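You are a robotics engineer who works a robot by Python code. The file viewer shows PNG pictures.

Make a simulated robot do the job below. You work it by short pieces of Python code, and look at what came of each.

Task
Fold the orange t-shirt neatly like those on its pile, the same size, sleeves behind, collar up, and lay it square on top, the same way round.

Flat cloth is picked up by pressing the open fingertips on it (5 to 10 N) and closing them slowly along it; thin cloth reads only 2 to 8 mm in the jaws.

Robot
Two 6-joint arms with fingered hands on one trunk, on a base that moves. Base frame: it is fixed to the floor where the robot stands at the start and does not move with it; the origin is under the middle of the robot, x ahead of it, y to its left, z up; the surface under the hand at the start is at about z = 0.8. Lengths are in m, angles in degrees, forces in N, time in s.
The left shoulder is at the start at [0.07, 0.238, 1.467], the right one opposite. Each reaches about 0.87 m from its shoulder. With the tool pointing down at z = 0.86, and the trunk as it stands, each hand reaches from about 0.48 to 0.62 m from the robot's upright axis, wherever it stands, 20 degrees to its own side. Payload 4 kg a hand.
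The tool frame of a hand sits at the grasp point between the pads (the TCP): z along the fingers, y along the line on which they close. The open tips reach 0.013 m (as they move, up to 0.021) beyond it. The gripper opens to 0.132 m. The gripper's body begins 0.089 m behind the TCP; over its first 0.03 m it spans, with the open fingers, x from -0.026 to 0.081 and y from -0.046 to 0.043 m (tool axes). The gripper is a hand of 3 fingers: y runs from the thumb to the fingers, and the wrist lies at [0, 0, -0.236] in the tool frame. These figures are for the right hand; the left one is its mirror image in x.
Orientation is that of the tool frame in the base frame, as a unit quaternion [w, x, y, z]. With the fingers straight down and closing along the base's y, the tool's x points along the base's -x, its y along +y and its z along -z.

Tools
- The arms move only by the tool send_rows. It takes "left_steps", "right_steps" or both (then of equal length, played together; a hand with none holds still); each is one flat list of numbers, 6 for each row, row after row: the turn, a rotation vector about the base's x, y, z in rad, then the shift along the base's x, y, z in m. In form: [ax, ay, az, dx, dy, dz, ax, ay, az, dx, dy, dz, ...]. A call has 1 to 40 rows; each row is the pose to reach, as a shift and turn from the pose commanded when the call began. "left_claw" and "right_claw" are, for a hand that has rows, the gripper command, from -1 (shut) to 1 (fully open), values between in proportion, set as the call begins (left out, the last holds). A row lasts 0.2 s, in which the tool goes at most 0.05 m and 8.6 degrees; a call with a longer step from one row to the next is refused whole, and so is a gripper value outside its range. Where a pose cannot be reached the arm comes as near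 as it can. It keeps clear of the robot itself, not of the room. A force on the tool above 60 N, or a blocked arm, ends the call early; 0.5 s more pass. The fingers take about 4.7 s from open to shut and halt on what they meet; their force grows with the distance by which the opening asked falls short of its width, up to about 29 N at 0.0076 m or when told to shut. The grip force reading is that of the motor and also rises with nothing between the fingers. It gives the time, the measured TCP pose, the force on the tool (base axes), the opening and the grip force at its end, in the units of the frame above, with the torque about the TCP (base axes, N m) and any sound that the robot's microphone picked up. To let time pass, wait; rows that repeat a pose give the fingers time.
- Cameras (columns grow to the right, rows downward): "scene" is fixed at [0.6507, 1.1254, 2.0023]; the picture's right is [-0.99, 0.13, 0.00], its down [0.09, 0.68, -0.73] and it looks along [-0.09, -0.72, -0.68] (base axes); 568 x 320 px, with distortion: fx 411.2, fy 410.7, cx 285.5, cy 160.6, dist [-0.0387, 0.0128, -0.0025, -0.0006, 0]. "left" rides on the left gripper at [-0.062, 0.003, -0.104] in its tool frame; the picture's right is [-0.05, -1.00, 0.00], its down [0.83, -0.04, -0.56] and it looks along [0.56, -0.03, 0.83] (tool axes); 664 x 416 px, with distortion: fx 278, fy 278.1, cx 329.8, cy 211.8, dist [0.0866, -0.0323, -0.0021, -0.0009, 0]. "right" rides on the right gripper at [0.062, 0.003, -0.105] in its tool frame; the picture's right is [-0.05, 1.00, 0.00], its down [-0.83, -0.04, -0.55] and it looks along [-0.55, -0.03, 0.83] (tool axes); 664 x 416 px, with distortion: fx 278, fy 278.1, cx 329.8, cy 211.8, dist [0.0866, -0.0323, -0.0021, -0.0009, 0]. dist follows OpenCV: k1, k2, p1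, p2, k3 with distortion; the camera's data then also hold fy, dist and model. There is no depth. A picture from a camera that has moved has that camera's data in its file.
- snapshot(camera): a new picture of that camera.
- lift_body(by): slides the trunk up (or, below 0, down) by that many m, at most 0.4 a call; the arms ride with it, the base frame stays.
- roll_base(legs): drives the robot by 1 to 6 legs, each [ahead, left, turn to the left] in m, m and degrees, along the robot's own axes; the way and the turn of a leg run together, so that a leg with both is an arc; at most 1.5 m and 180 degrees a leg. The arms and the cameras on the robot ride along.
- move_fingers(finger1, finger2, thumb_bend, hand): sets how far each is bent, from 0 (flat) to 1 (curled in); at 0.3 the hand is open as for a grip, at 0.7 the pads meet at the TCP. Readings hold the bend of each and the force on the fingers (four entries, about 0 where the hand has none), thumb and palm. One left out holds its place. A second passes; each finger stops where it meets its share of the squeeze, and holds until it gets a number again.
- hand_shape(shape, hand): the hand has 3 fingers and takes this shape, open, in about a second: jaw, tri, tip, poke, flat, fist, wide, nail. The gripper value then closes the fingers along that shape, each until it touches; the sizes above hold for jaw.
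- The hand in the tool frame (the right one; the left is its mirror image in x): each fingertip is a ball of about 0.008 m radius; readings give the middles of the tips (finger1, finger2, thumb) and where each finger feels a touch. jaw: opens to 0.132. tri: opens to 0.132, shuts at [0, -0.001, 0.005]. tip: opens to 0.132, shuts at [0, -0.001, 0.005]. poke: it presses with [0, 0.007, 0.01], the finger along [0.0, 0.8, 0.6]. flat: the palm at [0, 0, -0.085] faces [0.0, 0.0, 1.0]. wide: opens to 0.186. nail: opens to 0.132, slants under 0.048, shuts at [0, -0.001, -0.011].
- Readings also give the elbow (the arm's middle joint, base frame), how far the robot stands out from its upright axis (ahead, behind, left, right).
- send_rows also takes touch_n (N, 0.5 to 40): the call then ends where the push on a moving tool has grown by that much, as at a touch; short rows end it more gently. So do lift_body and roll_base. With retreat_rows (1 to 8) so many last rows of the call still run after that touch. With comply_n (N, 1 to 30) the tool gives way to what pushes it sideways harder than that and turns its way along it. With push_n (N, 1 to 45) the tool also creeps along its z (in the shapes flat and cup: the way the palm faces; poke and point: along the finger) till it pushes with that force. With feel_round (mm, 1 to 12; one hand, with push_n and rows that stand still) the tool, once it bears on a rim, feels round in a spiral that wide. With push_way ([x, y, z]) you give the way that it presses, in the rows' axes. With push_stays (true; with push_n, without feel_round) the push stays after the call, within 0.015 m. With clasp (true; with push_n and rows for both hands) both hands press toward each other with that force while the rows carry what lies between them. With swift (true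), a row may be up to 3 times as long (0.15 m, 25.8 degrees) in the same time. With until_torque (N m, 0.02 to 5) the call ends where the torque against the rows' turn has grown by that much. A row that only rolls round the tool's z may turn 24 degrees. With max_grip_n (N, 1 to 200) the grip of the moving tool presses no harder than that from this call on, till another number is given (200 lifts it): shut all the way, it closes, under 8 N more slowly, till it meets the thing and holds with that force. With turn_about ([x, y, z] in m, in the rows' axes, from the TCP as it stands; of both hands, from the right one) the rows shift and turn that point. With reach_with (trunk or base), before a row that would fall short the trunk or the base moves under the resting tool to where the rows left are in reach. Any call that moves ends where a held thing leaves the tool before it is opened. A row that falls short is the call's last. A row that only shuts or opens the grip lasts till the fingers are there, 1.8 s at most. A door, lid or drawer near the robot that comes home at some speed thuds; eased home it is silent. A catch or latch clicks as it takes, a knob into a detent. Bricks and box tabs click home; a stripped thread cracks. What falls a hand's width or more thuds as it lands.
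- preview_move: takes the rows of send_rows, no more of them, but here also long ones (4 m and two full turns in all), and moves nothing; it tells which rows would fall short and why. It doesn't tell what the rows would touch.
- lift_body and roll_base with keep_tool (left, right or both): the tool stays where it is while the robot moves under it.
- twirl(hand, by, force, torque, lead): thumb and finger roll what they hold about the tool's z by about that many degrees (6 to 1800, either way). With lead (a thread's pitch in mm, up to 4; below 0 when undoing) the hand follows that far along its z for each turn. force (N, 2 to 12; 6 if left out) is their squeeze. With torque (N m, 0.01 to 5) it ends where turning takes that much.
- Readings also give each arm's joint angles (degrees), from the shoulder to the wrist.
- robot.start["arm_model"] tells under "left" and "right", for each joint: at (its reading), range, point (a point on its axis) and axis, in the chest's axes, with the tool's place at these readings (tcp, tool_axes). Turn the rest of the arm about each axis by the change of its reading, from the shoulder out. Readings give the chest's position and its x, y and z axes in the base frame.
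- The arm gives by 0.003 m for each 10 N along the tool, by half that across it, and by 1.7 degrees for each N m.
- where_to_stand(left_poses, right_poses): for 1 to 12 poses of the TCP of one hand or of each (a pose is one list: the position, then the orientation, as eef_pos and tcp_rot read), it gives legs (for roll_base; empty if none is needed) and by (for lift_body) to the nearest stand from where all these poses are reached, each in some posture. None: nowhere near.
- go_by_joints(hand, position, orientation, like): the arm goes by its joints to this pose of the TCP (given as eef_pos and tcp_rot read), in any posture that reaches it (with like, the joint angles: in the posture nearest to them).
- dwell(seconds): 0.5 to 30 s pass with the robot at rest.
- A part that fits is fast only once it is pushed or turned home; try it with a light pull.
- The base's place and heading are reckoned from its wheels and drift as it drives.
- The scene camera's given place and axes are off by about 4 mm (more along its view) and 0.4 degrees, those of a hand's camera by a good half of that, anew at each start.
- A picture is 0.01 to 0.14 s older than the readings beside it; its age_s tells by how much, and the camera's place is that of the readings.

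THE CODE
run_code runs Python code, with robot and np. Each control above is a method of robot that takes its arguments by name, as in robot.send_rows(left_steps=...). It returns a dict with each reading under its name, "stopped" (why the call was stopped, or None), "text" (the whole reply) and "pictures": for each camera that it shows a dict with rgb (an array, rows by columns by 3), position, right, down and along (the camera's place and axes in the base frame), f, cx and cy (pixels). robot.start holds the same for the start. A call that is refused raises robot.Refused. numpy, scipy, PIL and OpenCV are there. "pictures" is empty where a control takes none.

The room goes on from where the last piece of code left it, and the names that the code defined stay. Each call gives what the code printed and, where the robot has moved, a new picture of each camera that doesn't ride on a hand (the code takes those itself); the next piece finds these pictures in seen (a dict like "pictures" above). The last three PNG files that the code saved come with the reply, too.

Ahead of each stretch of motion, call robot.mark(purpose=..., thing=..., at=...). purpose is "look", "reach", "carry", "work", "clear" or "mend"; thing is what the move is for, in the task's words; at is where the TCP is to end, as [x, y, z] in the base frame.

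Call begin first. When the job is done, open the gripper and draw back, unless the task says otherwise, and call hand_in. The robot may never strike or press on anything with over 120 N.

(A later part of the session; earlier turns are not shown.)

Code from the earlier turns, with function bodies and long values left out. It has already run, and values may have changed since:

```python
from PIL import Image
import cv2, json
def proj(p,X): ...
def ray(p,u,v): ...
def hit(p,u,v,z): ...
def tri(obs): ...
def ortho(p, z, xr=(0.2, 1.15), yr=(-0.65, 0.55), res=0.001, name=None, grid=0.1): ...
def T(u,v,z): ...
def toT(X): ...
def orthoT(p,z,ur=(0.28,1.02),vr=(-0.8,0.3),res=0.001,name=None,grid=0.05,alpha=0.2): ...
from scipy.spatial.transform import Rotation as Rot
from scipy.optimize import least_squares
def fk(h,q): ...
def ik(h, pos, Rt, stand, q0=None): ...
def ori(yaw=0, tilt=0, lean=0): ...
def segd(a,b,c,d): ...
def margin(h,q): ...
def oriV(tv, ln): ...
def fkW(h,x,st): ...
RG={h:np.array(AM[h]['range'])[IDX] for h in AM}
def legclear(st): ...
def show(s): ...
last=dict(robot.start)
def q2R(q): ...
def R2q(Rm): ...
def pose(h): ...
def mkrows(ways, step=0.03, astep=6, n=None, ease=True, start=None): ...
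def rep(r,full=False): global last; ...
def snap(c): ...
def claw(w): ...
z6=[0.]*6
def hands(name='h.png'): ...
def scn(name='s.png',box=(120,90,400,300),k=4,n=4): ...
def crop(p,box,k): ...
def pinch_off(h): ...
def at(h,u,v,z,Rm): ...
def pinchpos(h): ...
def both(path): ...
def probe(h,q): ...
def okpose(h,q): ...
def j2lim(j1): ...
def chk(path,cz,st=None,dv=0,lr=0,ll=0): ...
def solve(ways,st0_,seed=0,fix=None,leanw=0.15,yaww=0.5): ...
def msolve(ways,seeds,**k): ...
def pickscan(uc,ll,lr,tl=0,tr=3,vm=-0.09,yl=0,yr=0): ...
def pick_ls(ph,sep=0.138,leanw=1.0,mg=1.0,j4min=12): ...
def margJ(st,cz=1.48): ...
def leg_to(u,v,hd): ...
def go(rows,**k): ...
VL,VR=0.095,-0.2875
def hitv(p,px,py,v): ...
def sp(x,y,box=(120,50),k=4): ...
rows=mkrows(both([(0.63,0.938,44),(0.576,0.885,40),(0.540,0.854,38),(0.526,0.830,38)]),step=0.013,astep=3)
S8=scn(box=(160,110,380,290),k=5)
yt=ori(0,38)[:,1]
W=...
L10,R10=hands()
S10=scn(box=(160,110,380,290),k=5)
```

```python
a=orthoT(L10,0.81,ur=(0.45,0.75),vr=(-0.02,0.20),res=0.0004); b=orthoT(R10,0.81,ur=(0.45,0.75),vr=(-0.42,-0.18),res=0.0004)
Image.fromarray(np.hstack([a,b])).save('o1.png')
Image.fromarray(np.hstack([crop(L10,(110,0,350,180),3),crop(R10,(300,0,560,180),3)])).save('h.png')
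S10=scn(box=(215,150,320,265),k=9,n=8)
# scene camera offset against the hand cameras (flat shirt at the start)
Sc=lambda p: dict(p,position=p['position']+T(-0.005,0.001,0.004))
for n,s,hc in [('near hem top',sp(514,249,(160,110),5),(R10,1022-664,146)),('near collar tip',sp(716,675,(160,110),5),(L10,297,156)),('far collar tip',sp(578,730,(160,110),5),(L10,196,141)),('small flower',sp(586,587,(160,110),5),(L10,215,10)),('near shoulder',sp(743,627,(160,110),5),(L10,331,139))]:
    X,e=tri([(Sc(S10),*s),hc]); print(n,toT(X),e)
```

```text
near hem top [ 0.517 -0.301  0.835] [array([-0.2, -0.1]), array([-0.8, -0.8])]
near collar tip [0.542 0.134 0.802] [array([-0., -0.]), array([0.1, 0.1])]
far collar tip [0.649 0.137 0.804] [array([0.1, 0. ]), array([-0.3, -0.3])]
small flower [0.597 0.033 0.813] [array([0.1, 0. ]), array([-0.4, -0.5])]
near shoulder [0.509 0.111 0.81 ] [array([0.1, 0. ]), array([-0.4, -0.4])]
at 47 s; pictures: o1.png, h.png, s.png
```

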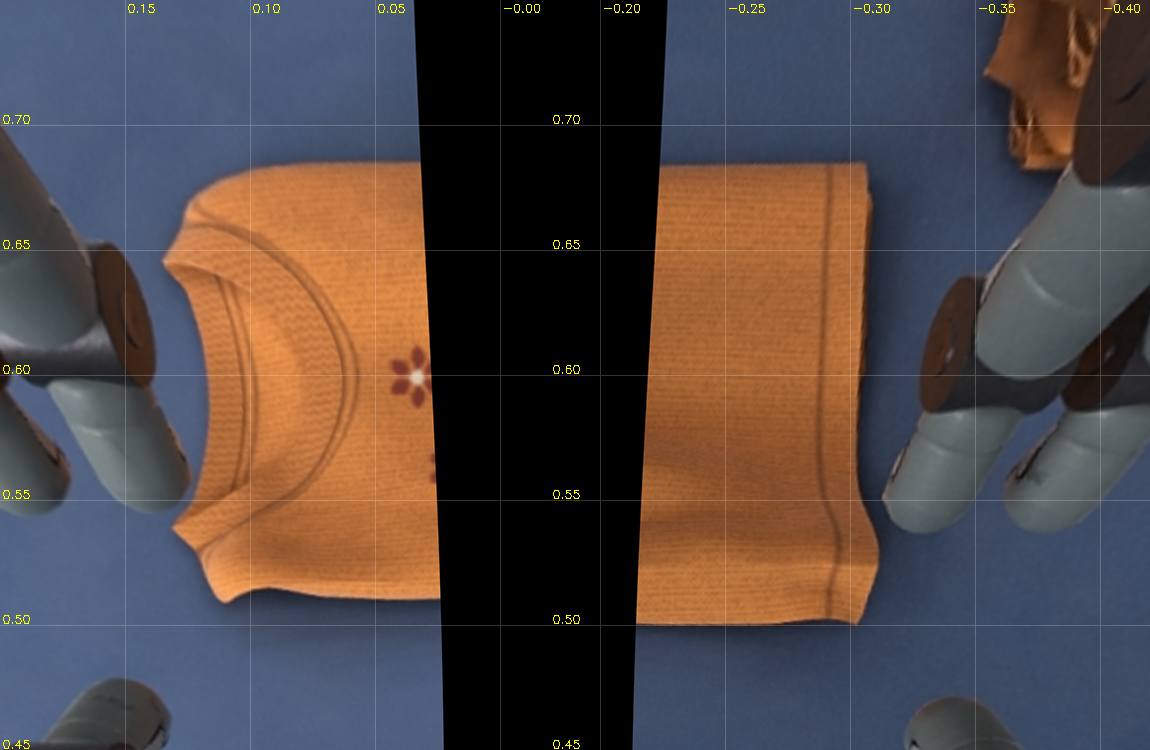

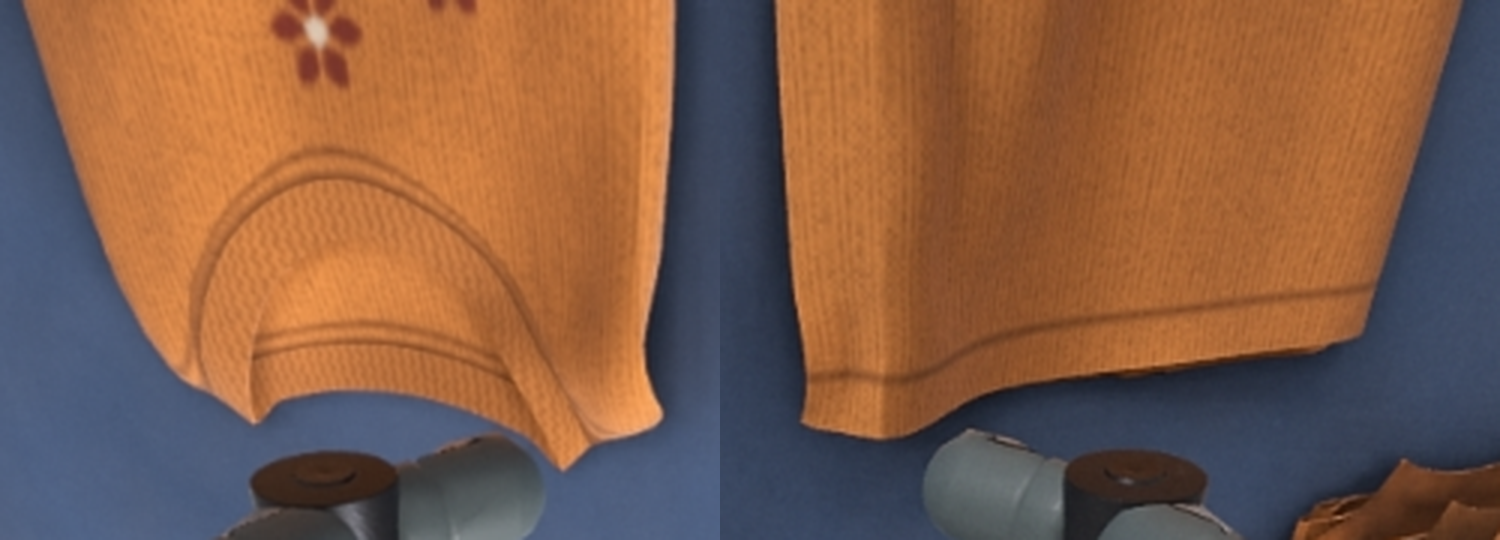

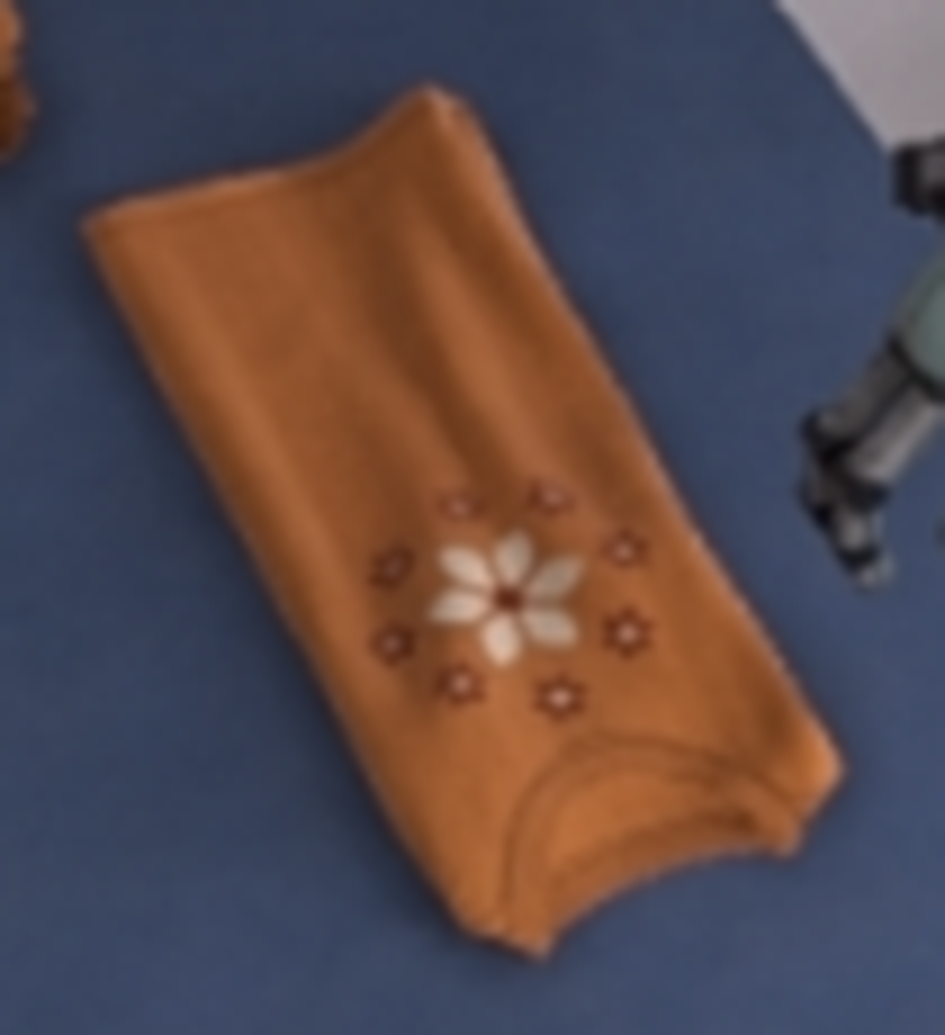

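```python
def solve2(ways,stands,ph,seed=0,leanw=0.3,yaww=1.0,mg=2.0,j4min=22,tw=0.03):
    # ways: (stand index, pl, pr, tl range, tr range); all stands share heading and chest height
    rng=np.random.default_rng(seed); n=len(ways); m=len(stands); k=2*m+1
    x0=np.r_[np.ravel(stands),1.2+0.1*(seed%2),np.tile(np.r_[55,-8,40,0,-90,108+ph,45,-8,55,0,-95,-76-ph],n)+rng.normal(0,4,12*n)]
    lo=np.r_[np.tile([-0.3,-0.40],m),1.12,np.tile(np.r_[RG['left'][:,0]+3,RG['right'][:,0]+3],n)]
    hi=np.r_[np.tile([0.30,0.4],m),1.48,np.tile(np.r_[RG['left'][:,1]-3,RG['right'][:,1]-3],n)]
    for i in range(n): lo[k+12*i+2]=j4min; lo[k+12*i+8]=j4min
    ST=lambda x,s: np.array([x[2*s],x[2*s+1],17.3-ph,x[2*m]])
    def f(x,pr=False):
        r=[]; p_=np.radians(ph)
        for s in range(m):
            st=ST(x,s); r+=[max(0,st[0]-0.04*np.cos(p_)+0.115*abs(np.sin(p_))-0.275)*1000,max(0,0.05-legclear(st))*1000]
            if pr: print(' stand',st,'leg %.3f'%legclear(st))
        for i,(s,pl,pr_,tl,tr) in enumerate(ways):
            PT=[]; st=ST(x,s)
            for j,(h,p,(t0,t1)) in enumerate([('left',pl,tl),('right',pr_,tr)]):
                q=x[k+12*i+6*j:k+6+12*i+6*j]; a,b,pts=fkW(h,q,st); PT.append(pts)
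                tv,yw,ln=np.degrees(np.arcsin([b[1,2],b[1,0],b[2,0]]))
                r+=list((a-p)*1000)+[yw*yaww,ln*(leanw if t1>t0 else 2),(max(0,t0-tv)+max(0,tv-t1))*2,tv*tw,max(0,-0.66-pts[5][1])*1000,max(0,j2lim(q[0])+mg-q[1])*5]
                if pr: print('   ',s,h,q.round(0),'err',((a-p)*1000).round(0),'tv %.0f yaw %.0f lean %.0f'%(tv,yw,ln),'wrist',pts[5])
            r.append(max(0,0.135-segd(PT[0][3],PT[0][5],PT[1][3],PT[1][5]))*1000)
        return np.array(r)
    s=least_squares(f,np.clip(x0,lo+1e-3,hi-1e-3),bounds=(lo,hi),x_scale=np.r_[np.ones(k)*.01,np.ones(12*n)],max_nfev=60); s.f=f
    return s
def ms2(ways,stands,ph,**k):
    s=min([solve2(ways,stands,ph,seed=i,**k) for i in range(3)],key=lambda s:s.cost); print('phi',ph,'cost %.1f'%s.cost); s.f(s.x,True); return s
PL,PR=(0.662,-0.097,0.818),(0.528,-0.097,0.818)
for ph in (10,22):
    ms2([(0,(0.662,-0.06,0.90),PR,(-45,0),(0,0)),(1,PL,(0.528,-0.097,0.825),(0,0),(0,45))],[[0,0.1],[0,0]],ph)
for ph in (10,22,34):
    ms2([(0,(0.845,-0.45,1.005),(0.711,-0.45,1.005),(-45,45),(-45,50)),(0,(0.845,-0.575,0.872),(0.711,-0.575,0.872),(-18,15),(0,20))],[[0.22,-0.3]],ph)
```

```text
phi 10 cost 3.5
 stand [-0.022  0.141  7.3    1.192] leg 0.122
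 stand [ 0.013 -0.016  7.3    1.192] leg 0.096
    0 left [ 67. -14.  22.  37. -71. 105.] err [-0.  0.  0.] tv -45 yaw -0 lean -3 wrist [0.653 0.107 1.067]
    0 right [  37.  -13.   74.  -11. -112.  -96.] err [ 0. -0. -0.] tv 0 yaw -0 lean -0 wrist [ 0.528 -0.097  1.054]
    1 left [ 65. -19.  22.  -8. -88. 118.] err [-0.  0.  0.] tv -0 yaw -0 lean -0 wrist [ 0.661 -0.096  1.054]
    1 right [  31.  -11.   74.   37. -109.  -81.] err [ 0. -0. -0.] tv 45 yaw -0 lean 4 wrist [ 0.542 -0.265  0.991]
phi 22 cost 1.0
 stand [ 0.027  0.246 -4.7    1.195] leg 0.083
 stand [ 0.021  0.087 -4.7    1.195] leg 0.050
    0 left [ 68. -18.  26.  13. -80. 127.] err [-0.  0.  0.] tv -25 yaw -0 lean -0 wrist [0.661 0.041 1.114]
    0 right [  39.  -14.   70.  -11. -110. -107.] err [-0. -0. -0.] tv 0 yaw 0 lean 0 wrist [ 0.528 -0.097  1.054]
    1 left [ 65. -16.  22.  -6. -88. 126.] err [-0.  0.  0.] tv -0 yaw 0 lean -0 wrist [ 0.662 -0.097  1.054]
    1 right [  39.  -13.   62.   31. -109.  -94.] err [ 0. -0. -0.] tv 41 yaw -0 lean 0 wrist [ 0.529 -0.251  1.004]
phi 10 cost 33.2
 stand [ 0.133 -0.4    7.3    1.181] leg 0.359
    0 left [ 83.  -8.  22.  17. -98. 111.] err [-0.  0. -0.] tv -19 yaw -0 lean -1 wrist [ 0.843 -0.373  1.228]
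    0 right [  49.  -15.   75.   45. -112.  -69.] err [ 0.  0. -0.] tv 50 yaw 0 lean -4 wrist [ 0.698 -0.632  1.156]
    0 left [ 69. -20.  22.   4. -70. 114.] err [-0.  2.  0.] tv -20 yaw -1 lean -16 wrist [ 0.785 -0.491  1.086]
    0 right [  40.  -11.   79.   13. -112.  -89.] err [ 0.  0. -0.] tv 20 yaw 0 lean -9 wrist [ 0.677 -0.656  1.091]
phi 22 cost 4.6
 stand [ 0.136 -0.345 -4.7    1.127] leg 0.322
    0 left [  88.   -5.   24.    5. -110.  118.] err [-0.  0. -0.] tv -5 yaw -0 lean -0 wrist [ 0.845 -0.429  1.24 ]
    0 right [  70.  -20.   44.   48. -112.  -72.] err [ 0. -0.  0.] tv 50 yaw -0 lean 3 wrist [ 0.719 -0.631  1.157]
    0 left [ 76. -12.  22.   8. -82. 122.] err [-0.  0.  0.] tv -18 yaw -0 lean -8 wrist [ 0.815 -0.501  1.095]
    0 right [  63.  -17.   45.   13. -112.  -92.] err [ 0. -0. -0.] tv 20 yaw -0 lean 1 wrist [ 0.714 -0.656  1.094]
phi 34 cost 2.0
 stand [  0.19   -0.23  -16.7     1.203] leg 0.189
    0 left [  82.   -9.   22.  -11. -112.  129.] err [ 0. -0. -0.] tv 12 yaw -0 lean 0 wrist [ 0.845 -0.5    1.236]
    0 right [  68.  -19.   33.   44. -112.  -91.] err [ 0. -0. -0.] tv 50 yaw -0 lean 1 wrist [ 0.714 -0.631  1.157]
    0 left [ 69. -10.  22.   8. -77. 131.] err [-0.  0.  0.] tv -18 yaw -0 lean -3 wrist [ 0.832 -0.502  1.096]
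    0 right [  64.  -19.   30.    5.  -99. -106.] err [-0. -0.  0.] tv 14 yaw 0 lean -0 wrist [ 0.711 -0.631  1.102]
at 47 s; pictures: none, as the robot has not moved
```

```python
def stand_now():
    x,y,h=last['robot x, y, heading']; t=toT([x,y,0]); return np.array([t[0],t[1],h,last['chest position'][2]])
def carry_pose(p,Rm,sa,sb):
    # a pose that rides with the robot from stand sa to stand sb
    Rz=Rot.from_euler('z',sb[2]-sa[2],degrees=True).as_matrix()
    return T(sb[0],sb[1],sb[3])+Rz@(p-T(sa[0],sa[1],sa[3])),Rz@Rm
B1=np.array([0.022,0.243,-4.7,1.195]); B2=np.array([0.021,0.087,-4.7,1.195])
sn=stand_now(); print(sn)
tl=carry_pose(T(0.660,0.059,0.865),oriV(0,0),B1,sn); tr=carry_pose(T(0.528,-0.097,0.82),oriV(0,0),B1,sn)
print(toT(tl[0]),toT(tr[0]))
rows=mkrows({'left':[tl],'right':[tr]},step=0.03,astep=6.5)
robot.mark(purpose='reach',thing='orange t-shirt, middle of its near edge',at=T(0.528,-0.097,0.818).tolist())
r=go(rows,left_claw=claw(0.052),right_claw=claw(0.052))
if r:
    lg=leg_to(*B1[:3]); print(lg)
    r=rep(robot.roll_base(legs=[lg])); print(stand_now())
    L11,R11=hands(); S11=scn(box=(160,60,460,320),k=4)
```

```text
[-0.11  -0.098 17.4    1.48 ]
[ 0.55  -0.029  1.15 ] [ 0.486 -0.223  1.105]
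NOT SENT: left hand would fall short: row 7, 8, 9, 10, 11, 12, 13, 14, 15, 16, 17, 18, 19, 20, 21, 22 (row 7: the arm would meet the robot's body; short by 0.015 m and 6.0 degrees; another posture of the arm reaches the last pose; with reach_with the robot looks for a place from which the rows are in reach)
left fingertips at the last pose, as now bent (base frame): [[0.528, 0.163, 1.145], [0.51, 0.146, 1.145], [0.549, 0.118, 1.146]]
right fingertips at the last pose, as now bent (base frame): [[0.506, -0.058, 1.101], [0.525, -0.042, 1.101], [0.545, -0.086, 1.102]]
at 47 s; pictures: scene
```

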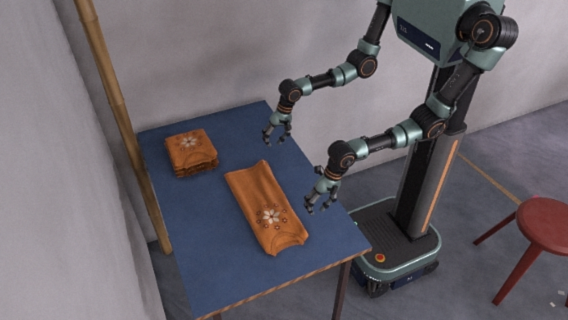

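```python
midl=(T(0.53,0.07,1.05),Rot.from_euler('z',58,degrees=True).as_matrix()@ori(0,8))
midr=(T(0.485,-0.275,1.02),Rot.from_euler('z',58,degrees=True).as_matrix()@ori(0,8))
rows=mkrows({'left':[midl,tl],'right':[midr,tr]},step=0.03,astep=6.5)
r=go(rows,left_claw=claw(0.052),right_claw=claw(0.052))
if r:
    lg=leg_to(*B1[:3]); print(lg)
    r=rep(robot.roll_base(legs=[lg])); print(stand_now())
    L11,R11=hands(); S11=scn(box=(160,60,460,320),k=4)
```

```text
t 52.1 stopped None chest [-0.0701, -0.1236, 1.4805]
  left [ 0.551 -0.029  1.15 ] z-> [-0.01 -0.   -1.  ] F [ 0.3 -0.7  0.5] w 0.0509 gf 0.1 ff [0.0, 0.1, 0.0, 0.1, 0.0, 0.0] q [60.2, -17.0, 0.0, 40.5, -8.4, -102.0, 125.4]
  right [ 0.486 -0.223  1.105] z-> [ 0.  0. -1.] F [ 0.4  0.2 -0.4] w 0.052 gf 0.0 ff [0.0, 0.1, 0.1, 0.0, 0.1, 0.0] q [38.7, -14.6, 0.0, 72.1, -12.2, -111.0, -107.6]
  pinch [ 0.551 -0.03   1.146] [ 0.486 -0.223  1.101]
[0.06547037189423814, 0.36230362031597285, -22.099999999999998]
t 55.0 stopped None chest [-0.0455, 0.2412, 1.4805]
  left [0.659 0.056 1.15 ] z-> [-0.01  0.   -1.  ] F [ 0.1 -0.9  0.7] w 0.0509 gf 0.0 ff [0.1, 0.1, 0.1, 0.1, 0.1, 0.0] q [60.0, -16.9, 0.0, 40.8, -8.5, -102.1, 125.4]
  right [ 0.525 -0.098  1.105] z-> [ 0.  0. -1.] F [ 0.5 -0.6 -0.4] w 0.052 gf 0.1 ff [0.0, 0.0, 0.0, 0.0, 0.0, 0.0] q [38.7, -14.7, 0.0, 72.0, -12.2, -111.0, -107.6]
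[ 0.019  0.247 -5.6    1.48 ]
at 55 s; pictures: scene, h.png, s.png
```

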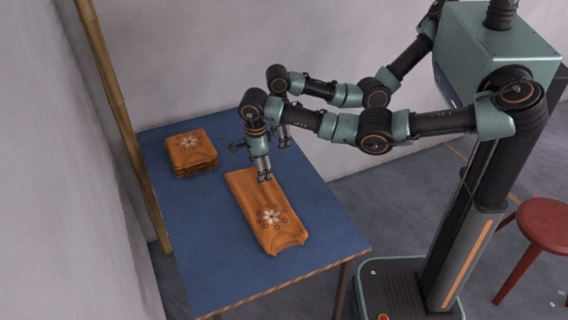

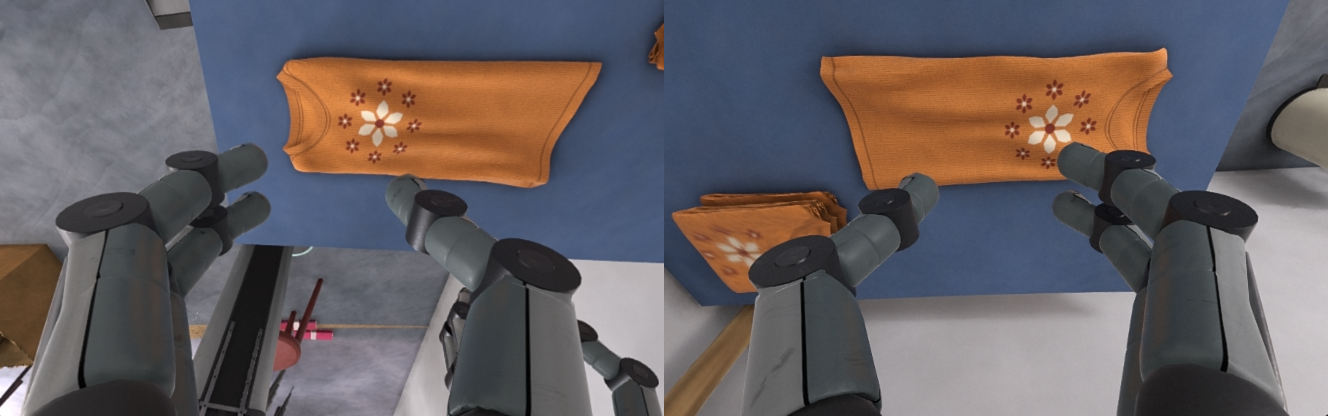

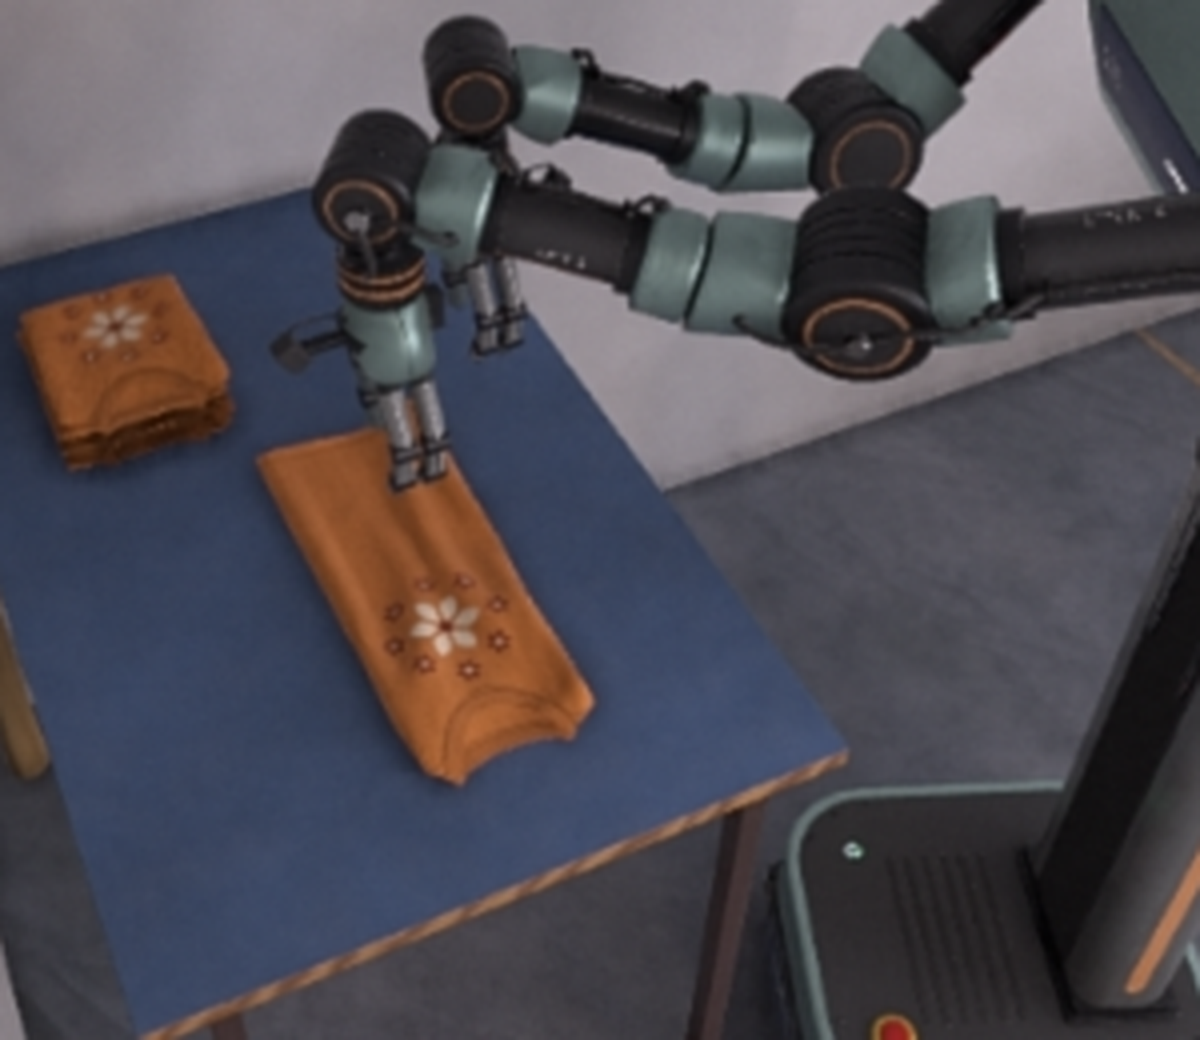

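```python
a=orthoT(L11,0.812,ur=(0.46,0.73),vr=(-0.36,0.20),res=0.0005,grid=0.025,alpha=0.12); b=orthoT(R11,0.812,ur=(0.46,0.73),vr=(-0.36,0.20),res=0.0005,grid=0.025,alpha=0.12)
Image.fromarray(np.vstack([a,b])).save('o1.png')
Image.fromarray(np.vstack([crop(L11,(260,40,620,200),4),crop(R11,(150,40,510,200),4)])).save('h.png')
def blobs(p,box=None):
    im=p['rgb'].astype(float); r,g,b=im[...,0],im[...,1],im[...,2]
    m=((g/r<0.47)&(r>70)&(r<175)&(b/r>0.22)).astype(np.uint8)
    m=cv2.morphologyEx(m,cv2.MORPH_CLOSE,np.ones((5,5),np.uint8))
    n,lab,stt,cen=cv2.connectedComponentsWithStats(m)
    return [c for c,s in zip(cen[1:],stt[1:]) if 25<s[4]<2500 and (box is None or (box[0]<c[0]<box[2] and box[1]<c[1]<box[3]))]
bl=blobs(L11,(330,70,430,170)); br=blobs(R11,(330,70,440,175))
for c in bl:
    X=hit(L11,*c,0.815); d=[np.linalg.norm(hit(R11,*e,0.815)-X) for e in br]; e=br[int(np.argmin(d))]
    Y,er=tri([(L11,*c),(R11,*e)]); print(toT(Y),er)
```

```text
code35:7: RuntimeWarning: invalid value encountered in divide
  m=((g/r<0.47)&(r>70)&(r<175)&(b/r>0.22)).astype(np.uint8)
code35:7: RuntimeWarning: divide by zero encountered in divide
  m=((g/r<0.47)&(r>70)&(r<175)&(b/r>0.22)).astype(np.uint8)
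[ 0.643 -0.021  0.805] [array([-0.,  0.]), array([-0., -0.])]
[ 0.635 -0.003  0.806] [array([12.6, -5. ]), array([12.1, -5.5])]
[ 0.628 -0.06   0.804] [array([ 0., -0.]), array([ 0., -0.])]
[0.593 0.036 0.801] [array([ 0.4, -0.2]), array([ 0.5, -0.3])]
[ 0.591 -0.021  0.809] [array([-0.3,  0.2]), array([-0.4,  0.2])]
at 55 s; pictures: o1.png, h.png
```

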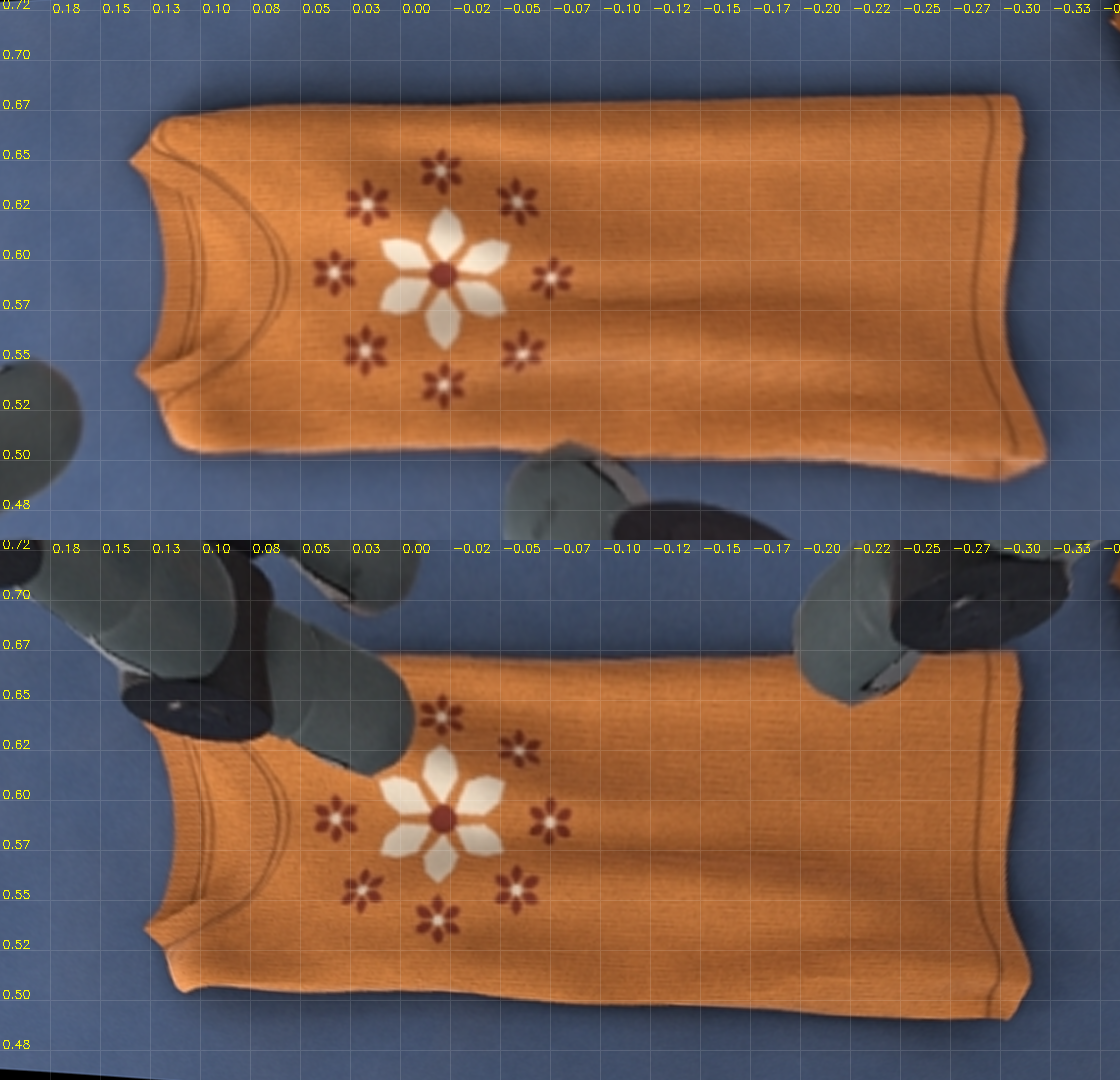

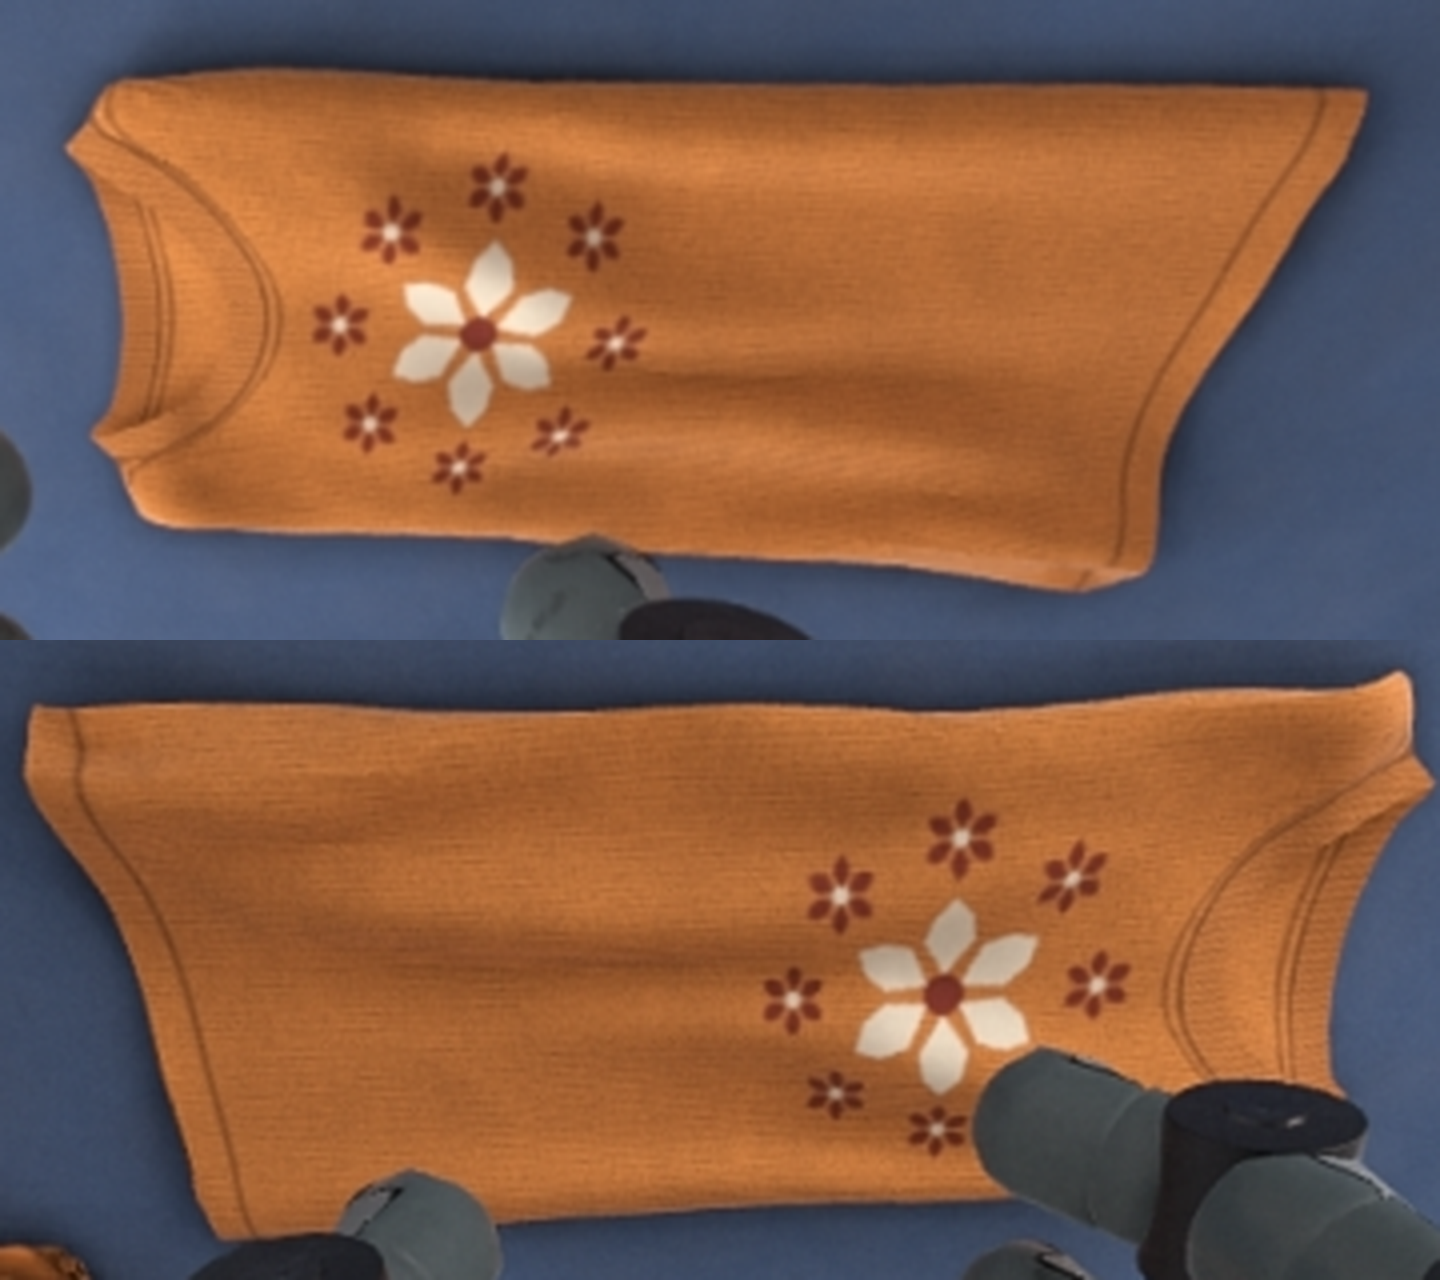

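```python
rep(robot.lift_body(by=-0.262))
L12,R12=hands()
a=orthoT(L12,0.812,ur=(0.46,0.73),vr=(-0.25,0.15),res=0.0006,grid=0.02,alpha=0.12); b=orthoT(R12,0.812,ur=(0.46,0.73),vr=(-0.25,0.15),res=0.0006,grid=0.02,alpha=0.12)
Image.fromarray(np.hstack([a,b])).save('o1.png')
```

```text
t 58.7 stopped None chest [-0.0472, 0.2402, 1.2186]
  left [0.657 0.056 0.889] z-> [-0.01  0.   -1.  ] F [-0.  -0.7  0.3] w 0.0509 gf 0.1 ff [0.1, 0.0, 0.0, 0.0, 0.0, 0.1] q [60.3, -16.9, 0.0, 40.5, -8.4, -102.0, 125.4]
  right [ 0.524 -0.098  0.844] z-> [ 0.  0. -1.] F [ 0.4 -0.2 -0.4] w 0.052 gf 0.2 ff [0.0, 0.1, 0.1, 0.0, 0.0, 0.0] q [38.8, -14.7, 0.0, 72.0, -12.3, -111.0, -107.6]
at 59 s; pictures: scene, h.png, o1.png
```

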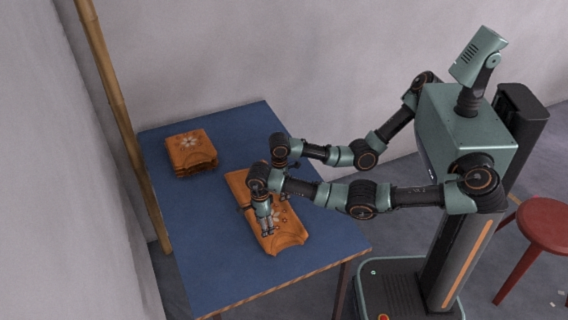

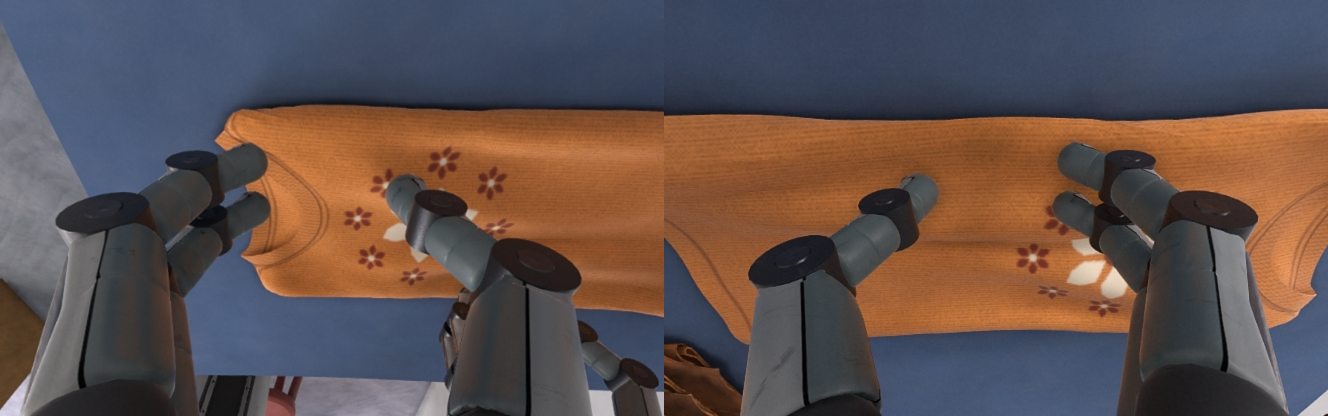

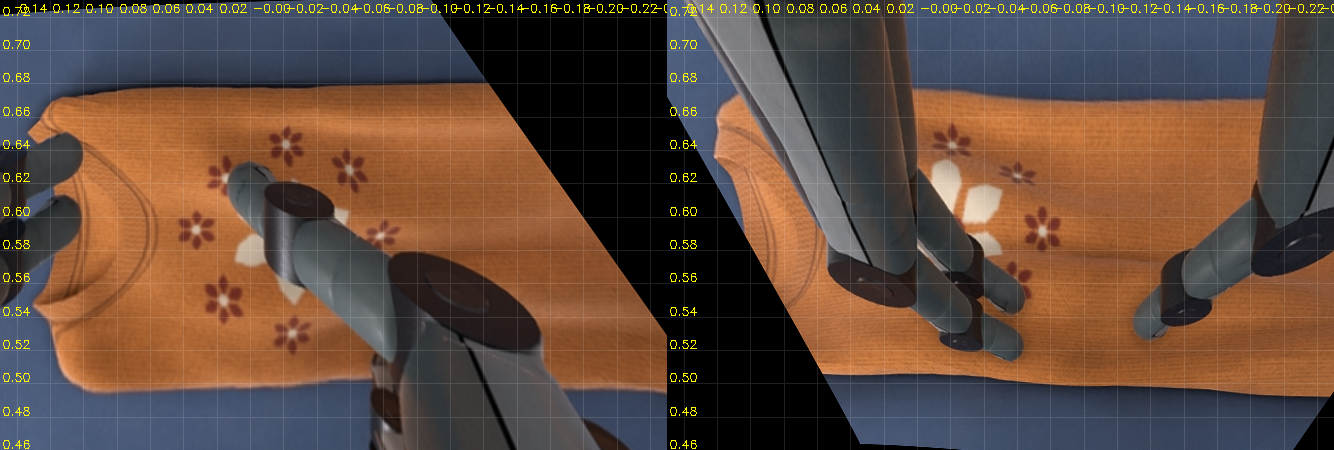

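```python
go(mkrows({'right':[(T(0.525,-0.097,0.824),oriV(0,0))]},n=3))
rep(robot.send_rows(right_steps=z6*6,push_n=8))
rep(robot.send_rows(right_steps=z6*10,push_n=8,right_claw=-1)); print(last['right_fingertips'])
L13,R13=hands(); S13=scn(box=(160,110,380,290),k=5)
```

```text
t 59.7 stopped None chest [-0.047, 0.2402, 1.2186]
  left [0.658 0.056 0.889] z-> [-0.01  0.   -1.  ] F [-0.1 -0.8  0.5] w 0.0509 gf 0.0 ff [0.1, 0.0, 0.1, 0.1, 0.0, 0.0] q [60.3, -16.9, 0.0, 40.4, -8.4, -101.9, 125.4]
  right [ 0.525 -0.097  0.823] z-> [ 0.  0. -1.] F [ 0.2 -0.3 -0.2] w 0.052 gf 0.1 ff [0.0, 0.0, 0.1, 0.1, 0.0, 0.0] q [38.0, -14.4, 0.0, 69.4, -11.9, -107.7, -107.1]
  pinch [0.658 0.054 0.884] [ 0.525 -0.098  0.819]
t 61.3 stopped None chest [-0.0486, 0.2404, 1.2186]
  left [0.657 0.056 0.889] z-> [-0.01  0.   -1.  ] F [ 0.  -0.9  0.5] w 0.0509 gf 0.2 ff [0.1, 0.0, 0.1, 0.1, 0.0, 0.0] q [60.5, -16.9, 0.0, 40.0, -8.3, -101.7, 125.4]
  right [ 0.526 -0.097  0.817] z-> [ 0.  0. -1.] F [-1.  -0.5  9. ] w 0.0525 gf 0.1 ff [0.0, 0.0, 0.1, 0.0, 0.1, 0.0] q [37.9, -14.2, 0.0, 68.3, -11.5, -106.5, -106.9]
t 66.7 stopped None chest [-0.0482, 0.2405, 1.2186]
  left [0.657 0.056 0.889] z-> [-0.01  0.   -1.  ] F [-0.2 -1.   0.5] w 0.0509 gf 0.0 ff [0.0, 0.0, 0.0, 0.0, 0.0, 0.0] q [60.4, -16.9, 0.0, 40.1, -8.4, -101.8, 125.4]
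  right [ 0.526 -0.098  0.817] z-> [ 0. -0. -1.] F [ 1.  -0.7  7.3] w 0.0069 gf 28.6 ff [0.0, 0.1, 0.0, 0.0, 0.0, 0.1] q [37.8, -14.3, 0.0, 68.3, -12.0, -106.3, -107.0]
[[0.0125, -0.0003, 0.0039], [-0.0118, 0.0019, 0.0042], [-0.0006, -0.0194, 0.003]]
at 67 s; pictures: scene, h.png, s.png
```

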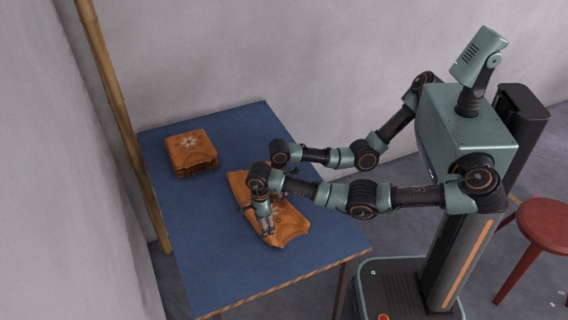

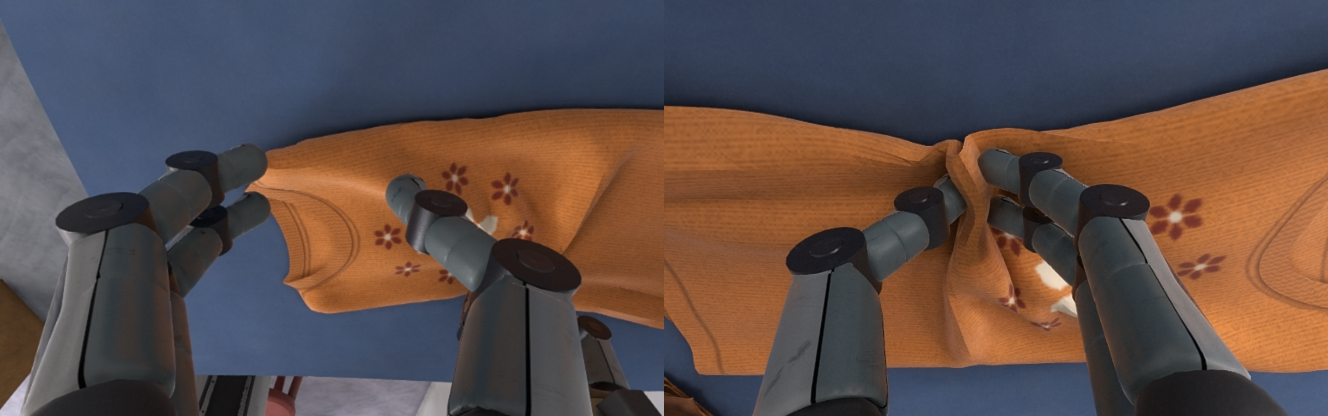

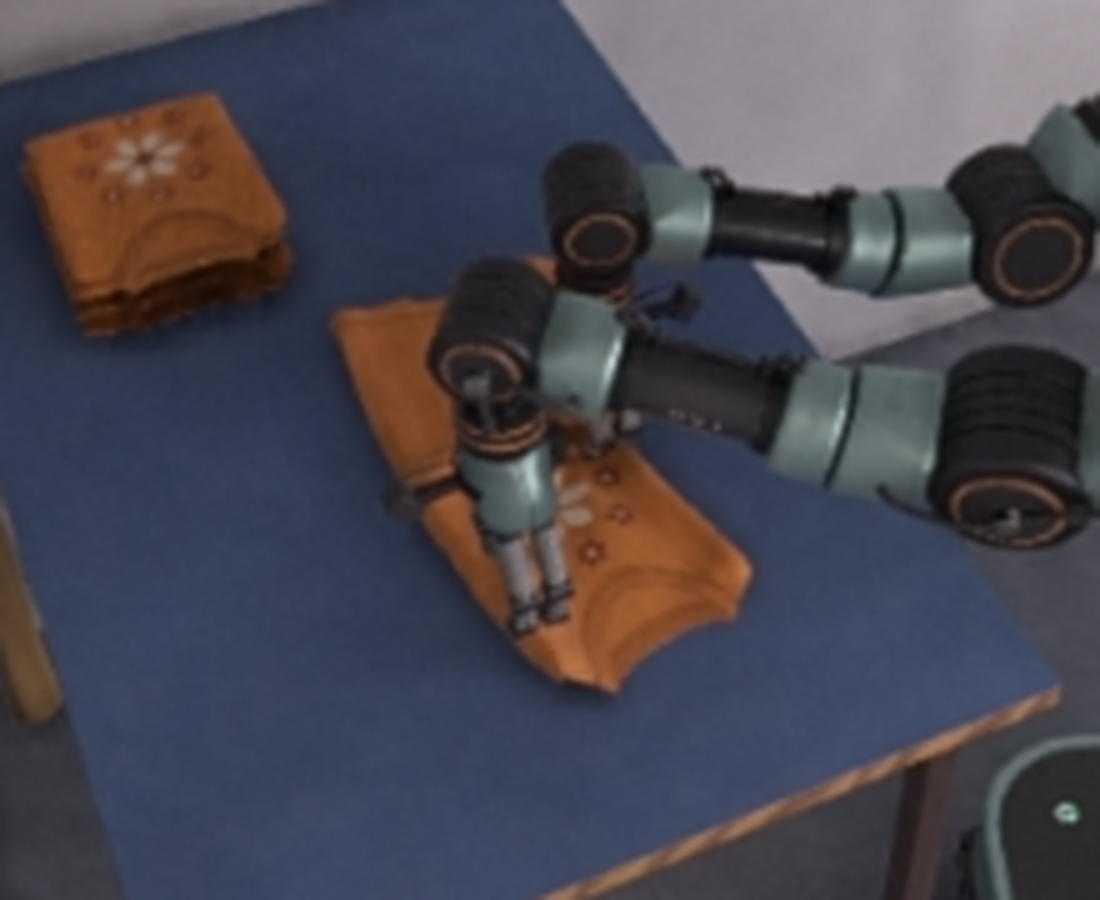

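```python
a=orthoT(L13,0.810,ur=(0.46,0.73),vr=(-0.36,0.16),res=0.0005,grid=0.02,alpha=0.12); b=orthoT(R13,0.810,ur=(0.46,0.73),vr=(-0.36,0.16),res=0.0005,grid=0.02,alpha=0.12)
Image.fromarray(np.vstack([a,b])).save('o1.png')
Image.fromarray(crop(R13,(200,100,440,390),4)).save('h.png')
orthoT(Sc(S13),0.810,ur=(0.40,0.80),vr=(-0.42,0.22),res=0.0006,name='o2.png',grid=0.02,alpha=0.1);
```

```text
at 67 s; pictures: o1.png, h.png, o2.png
```

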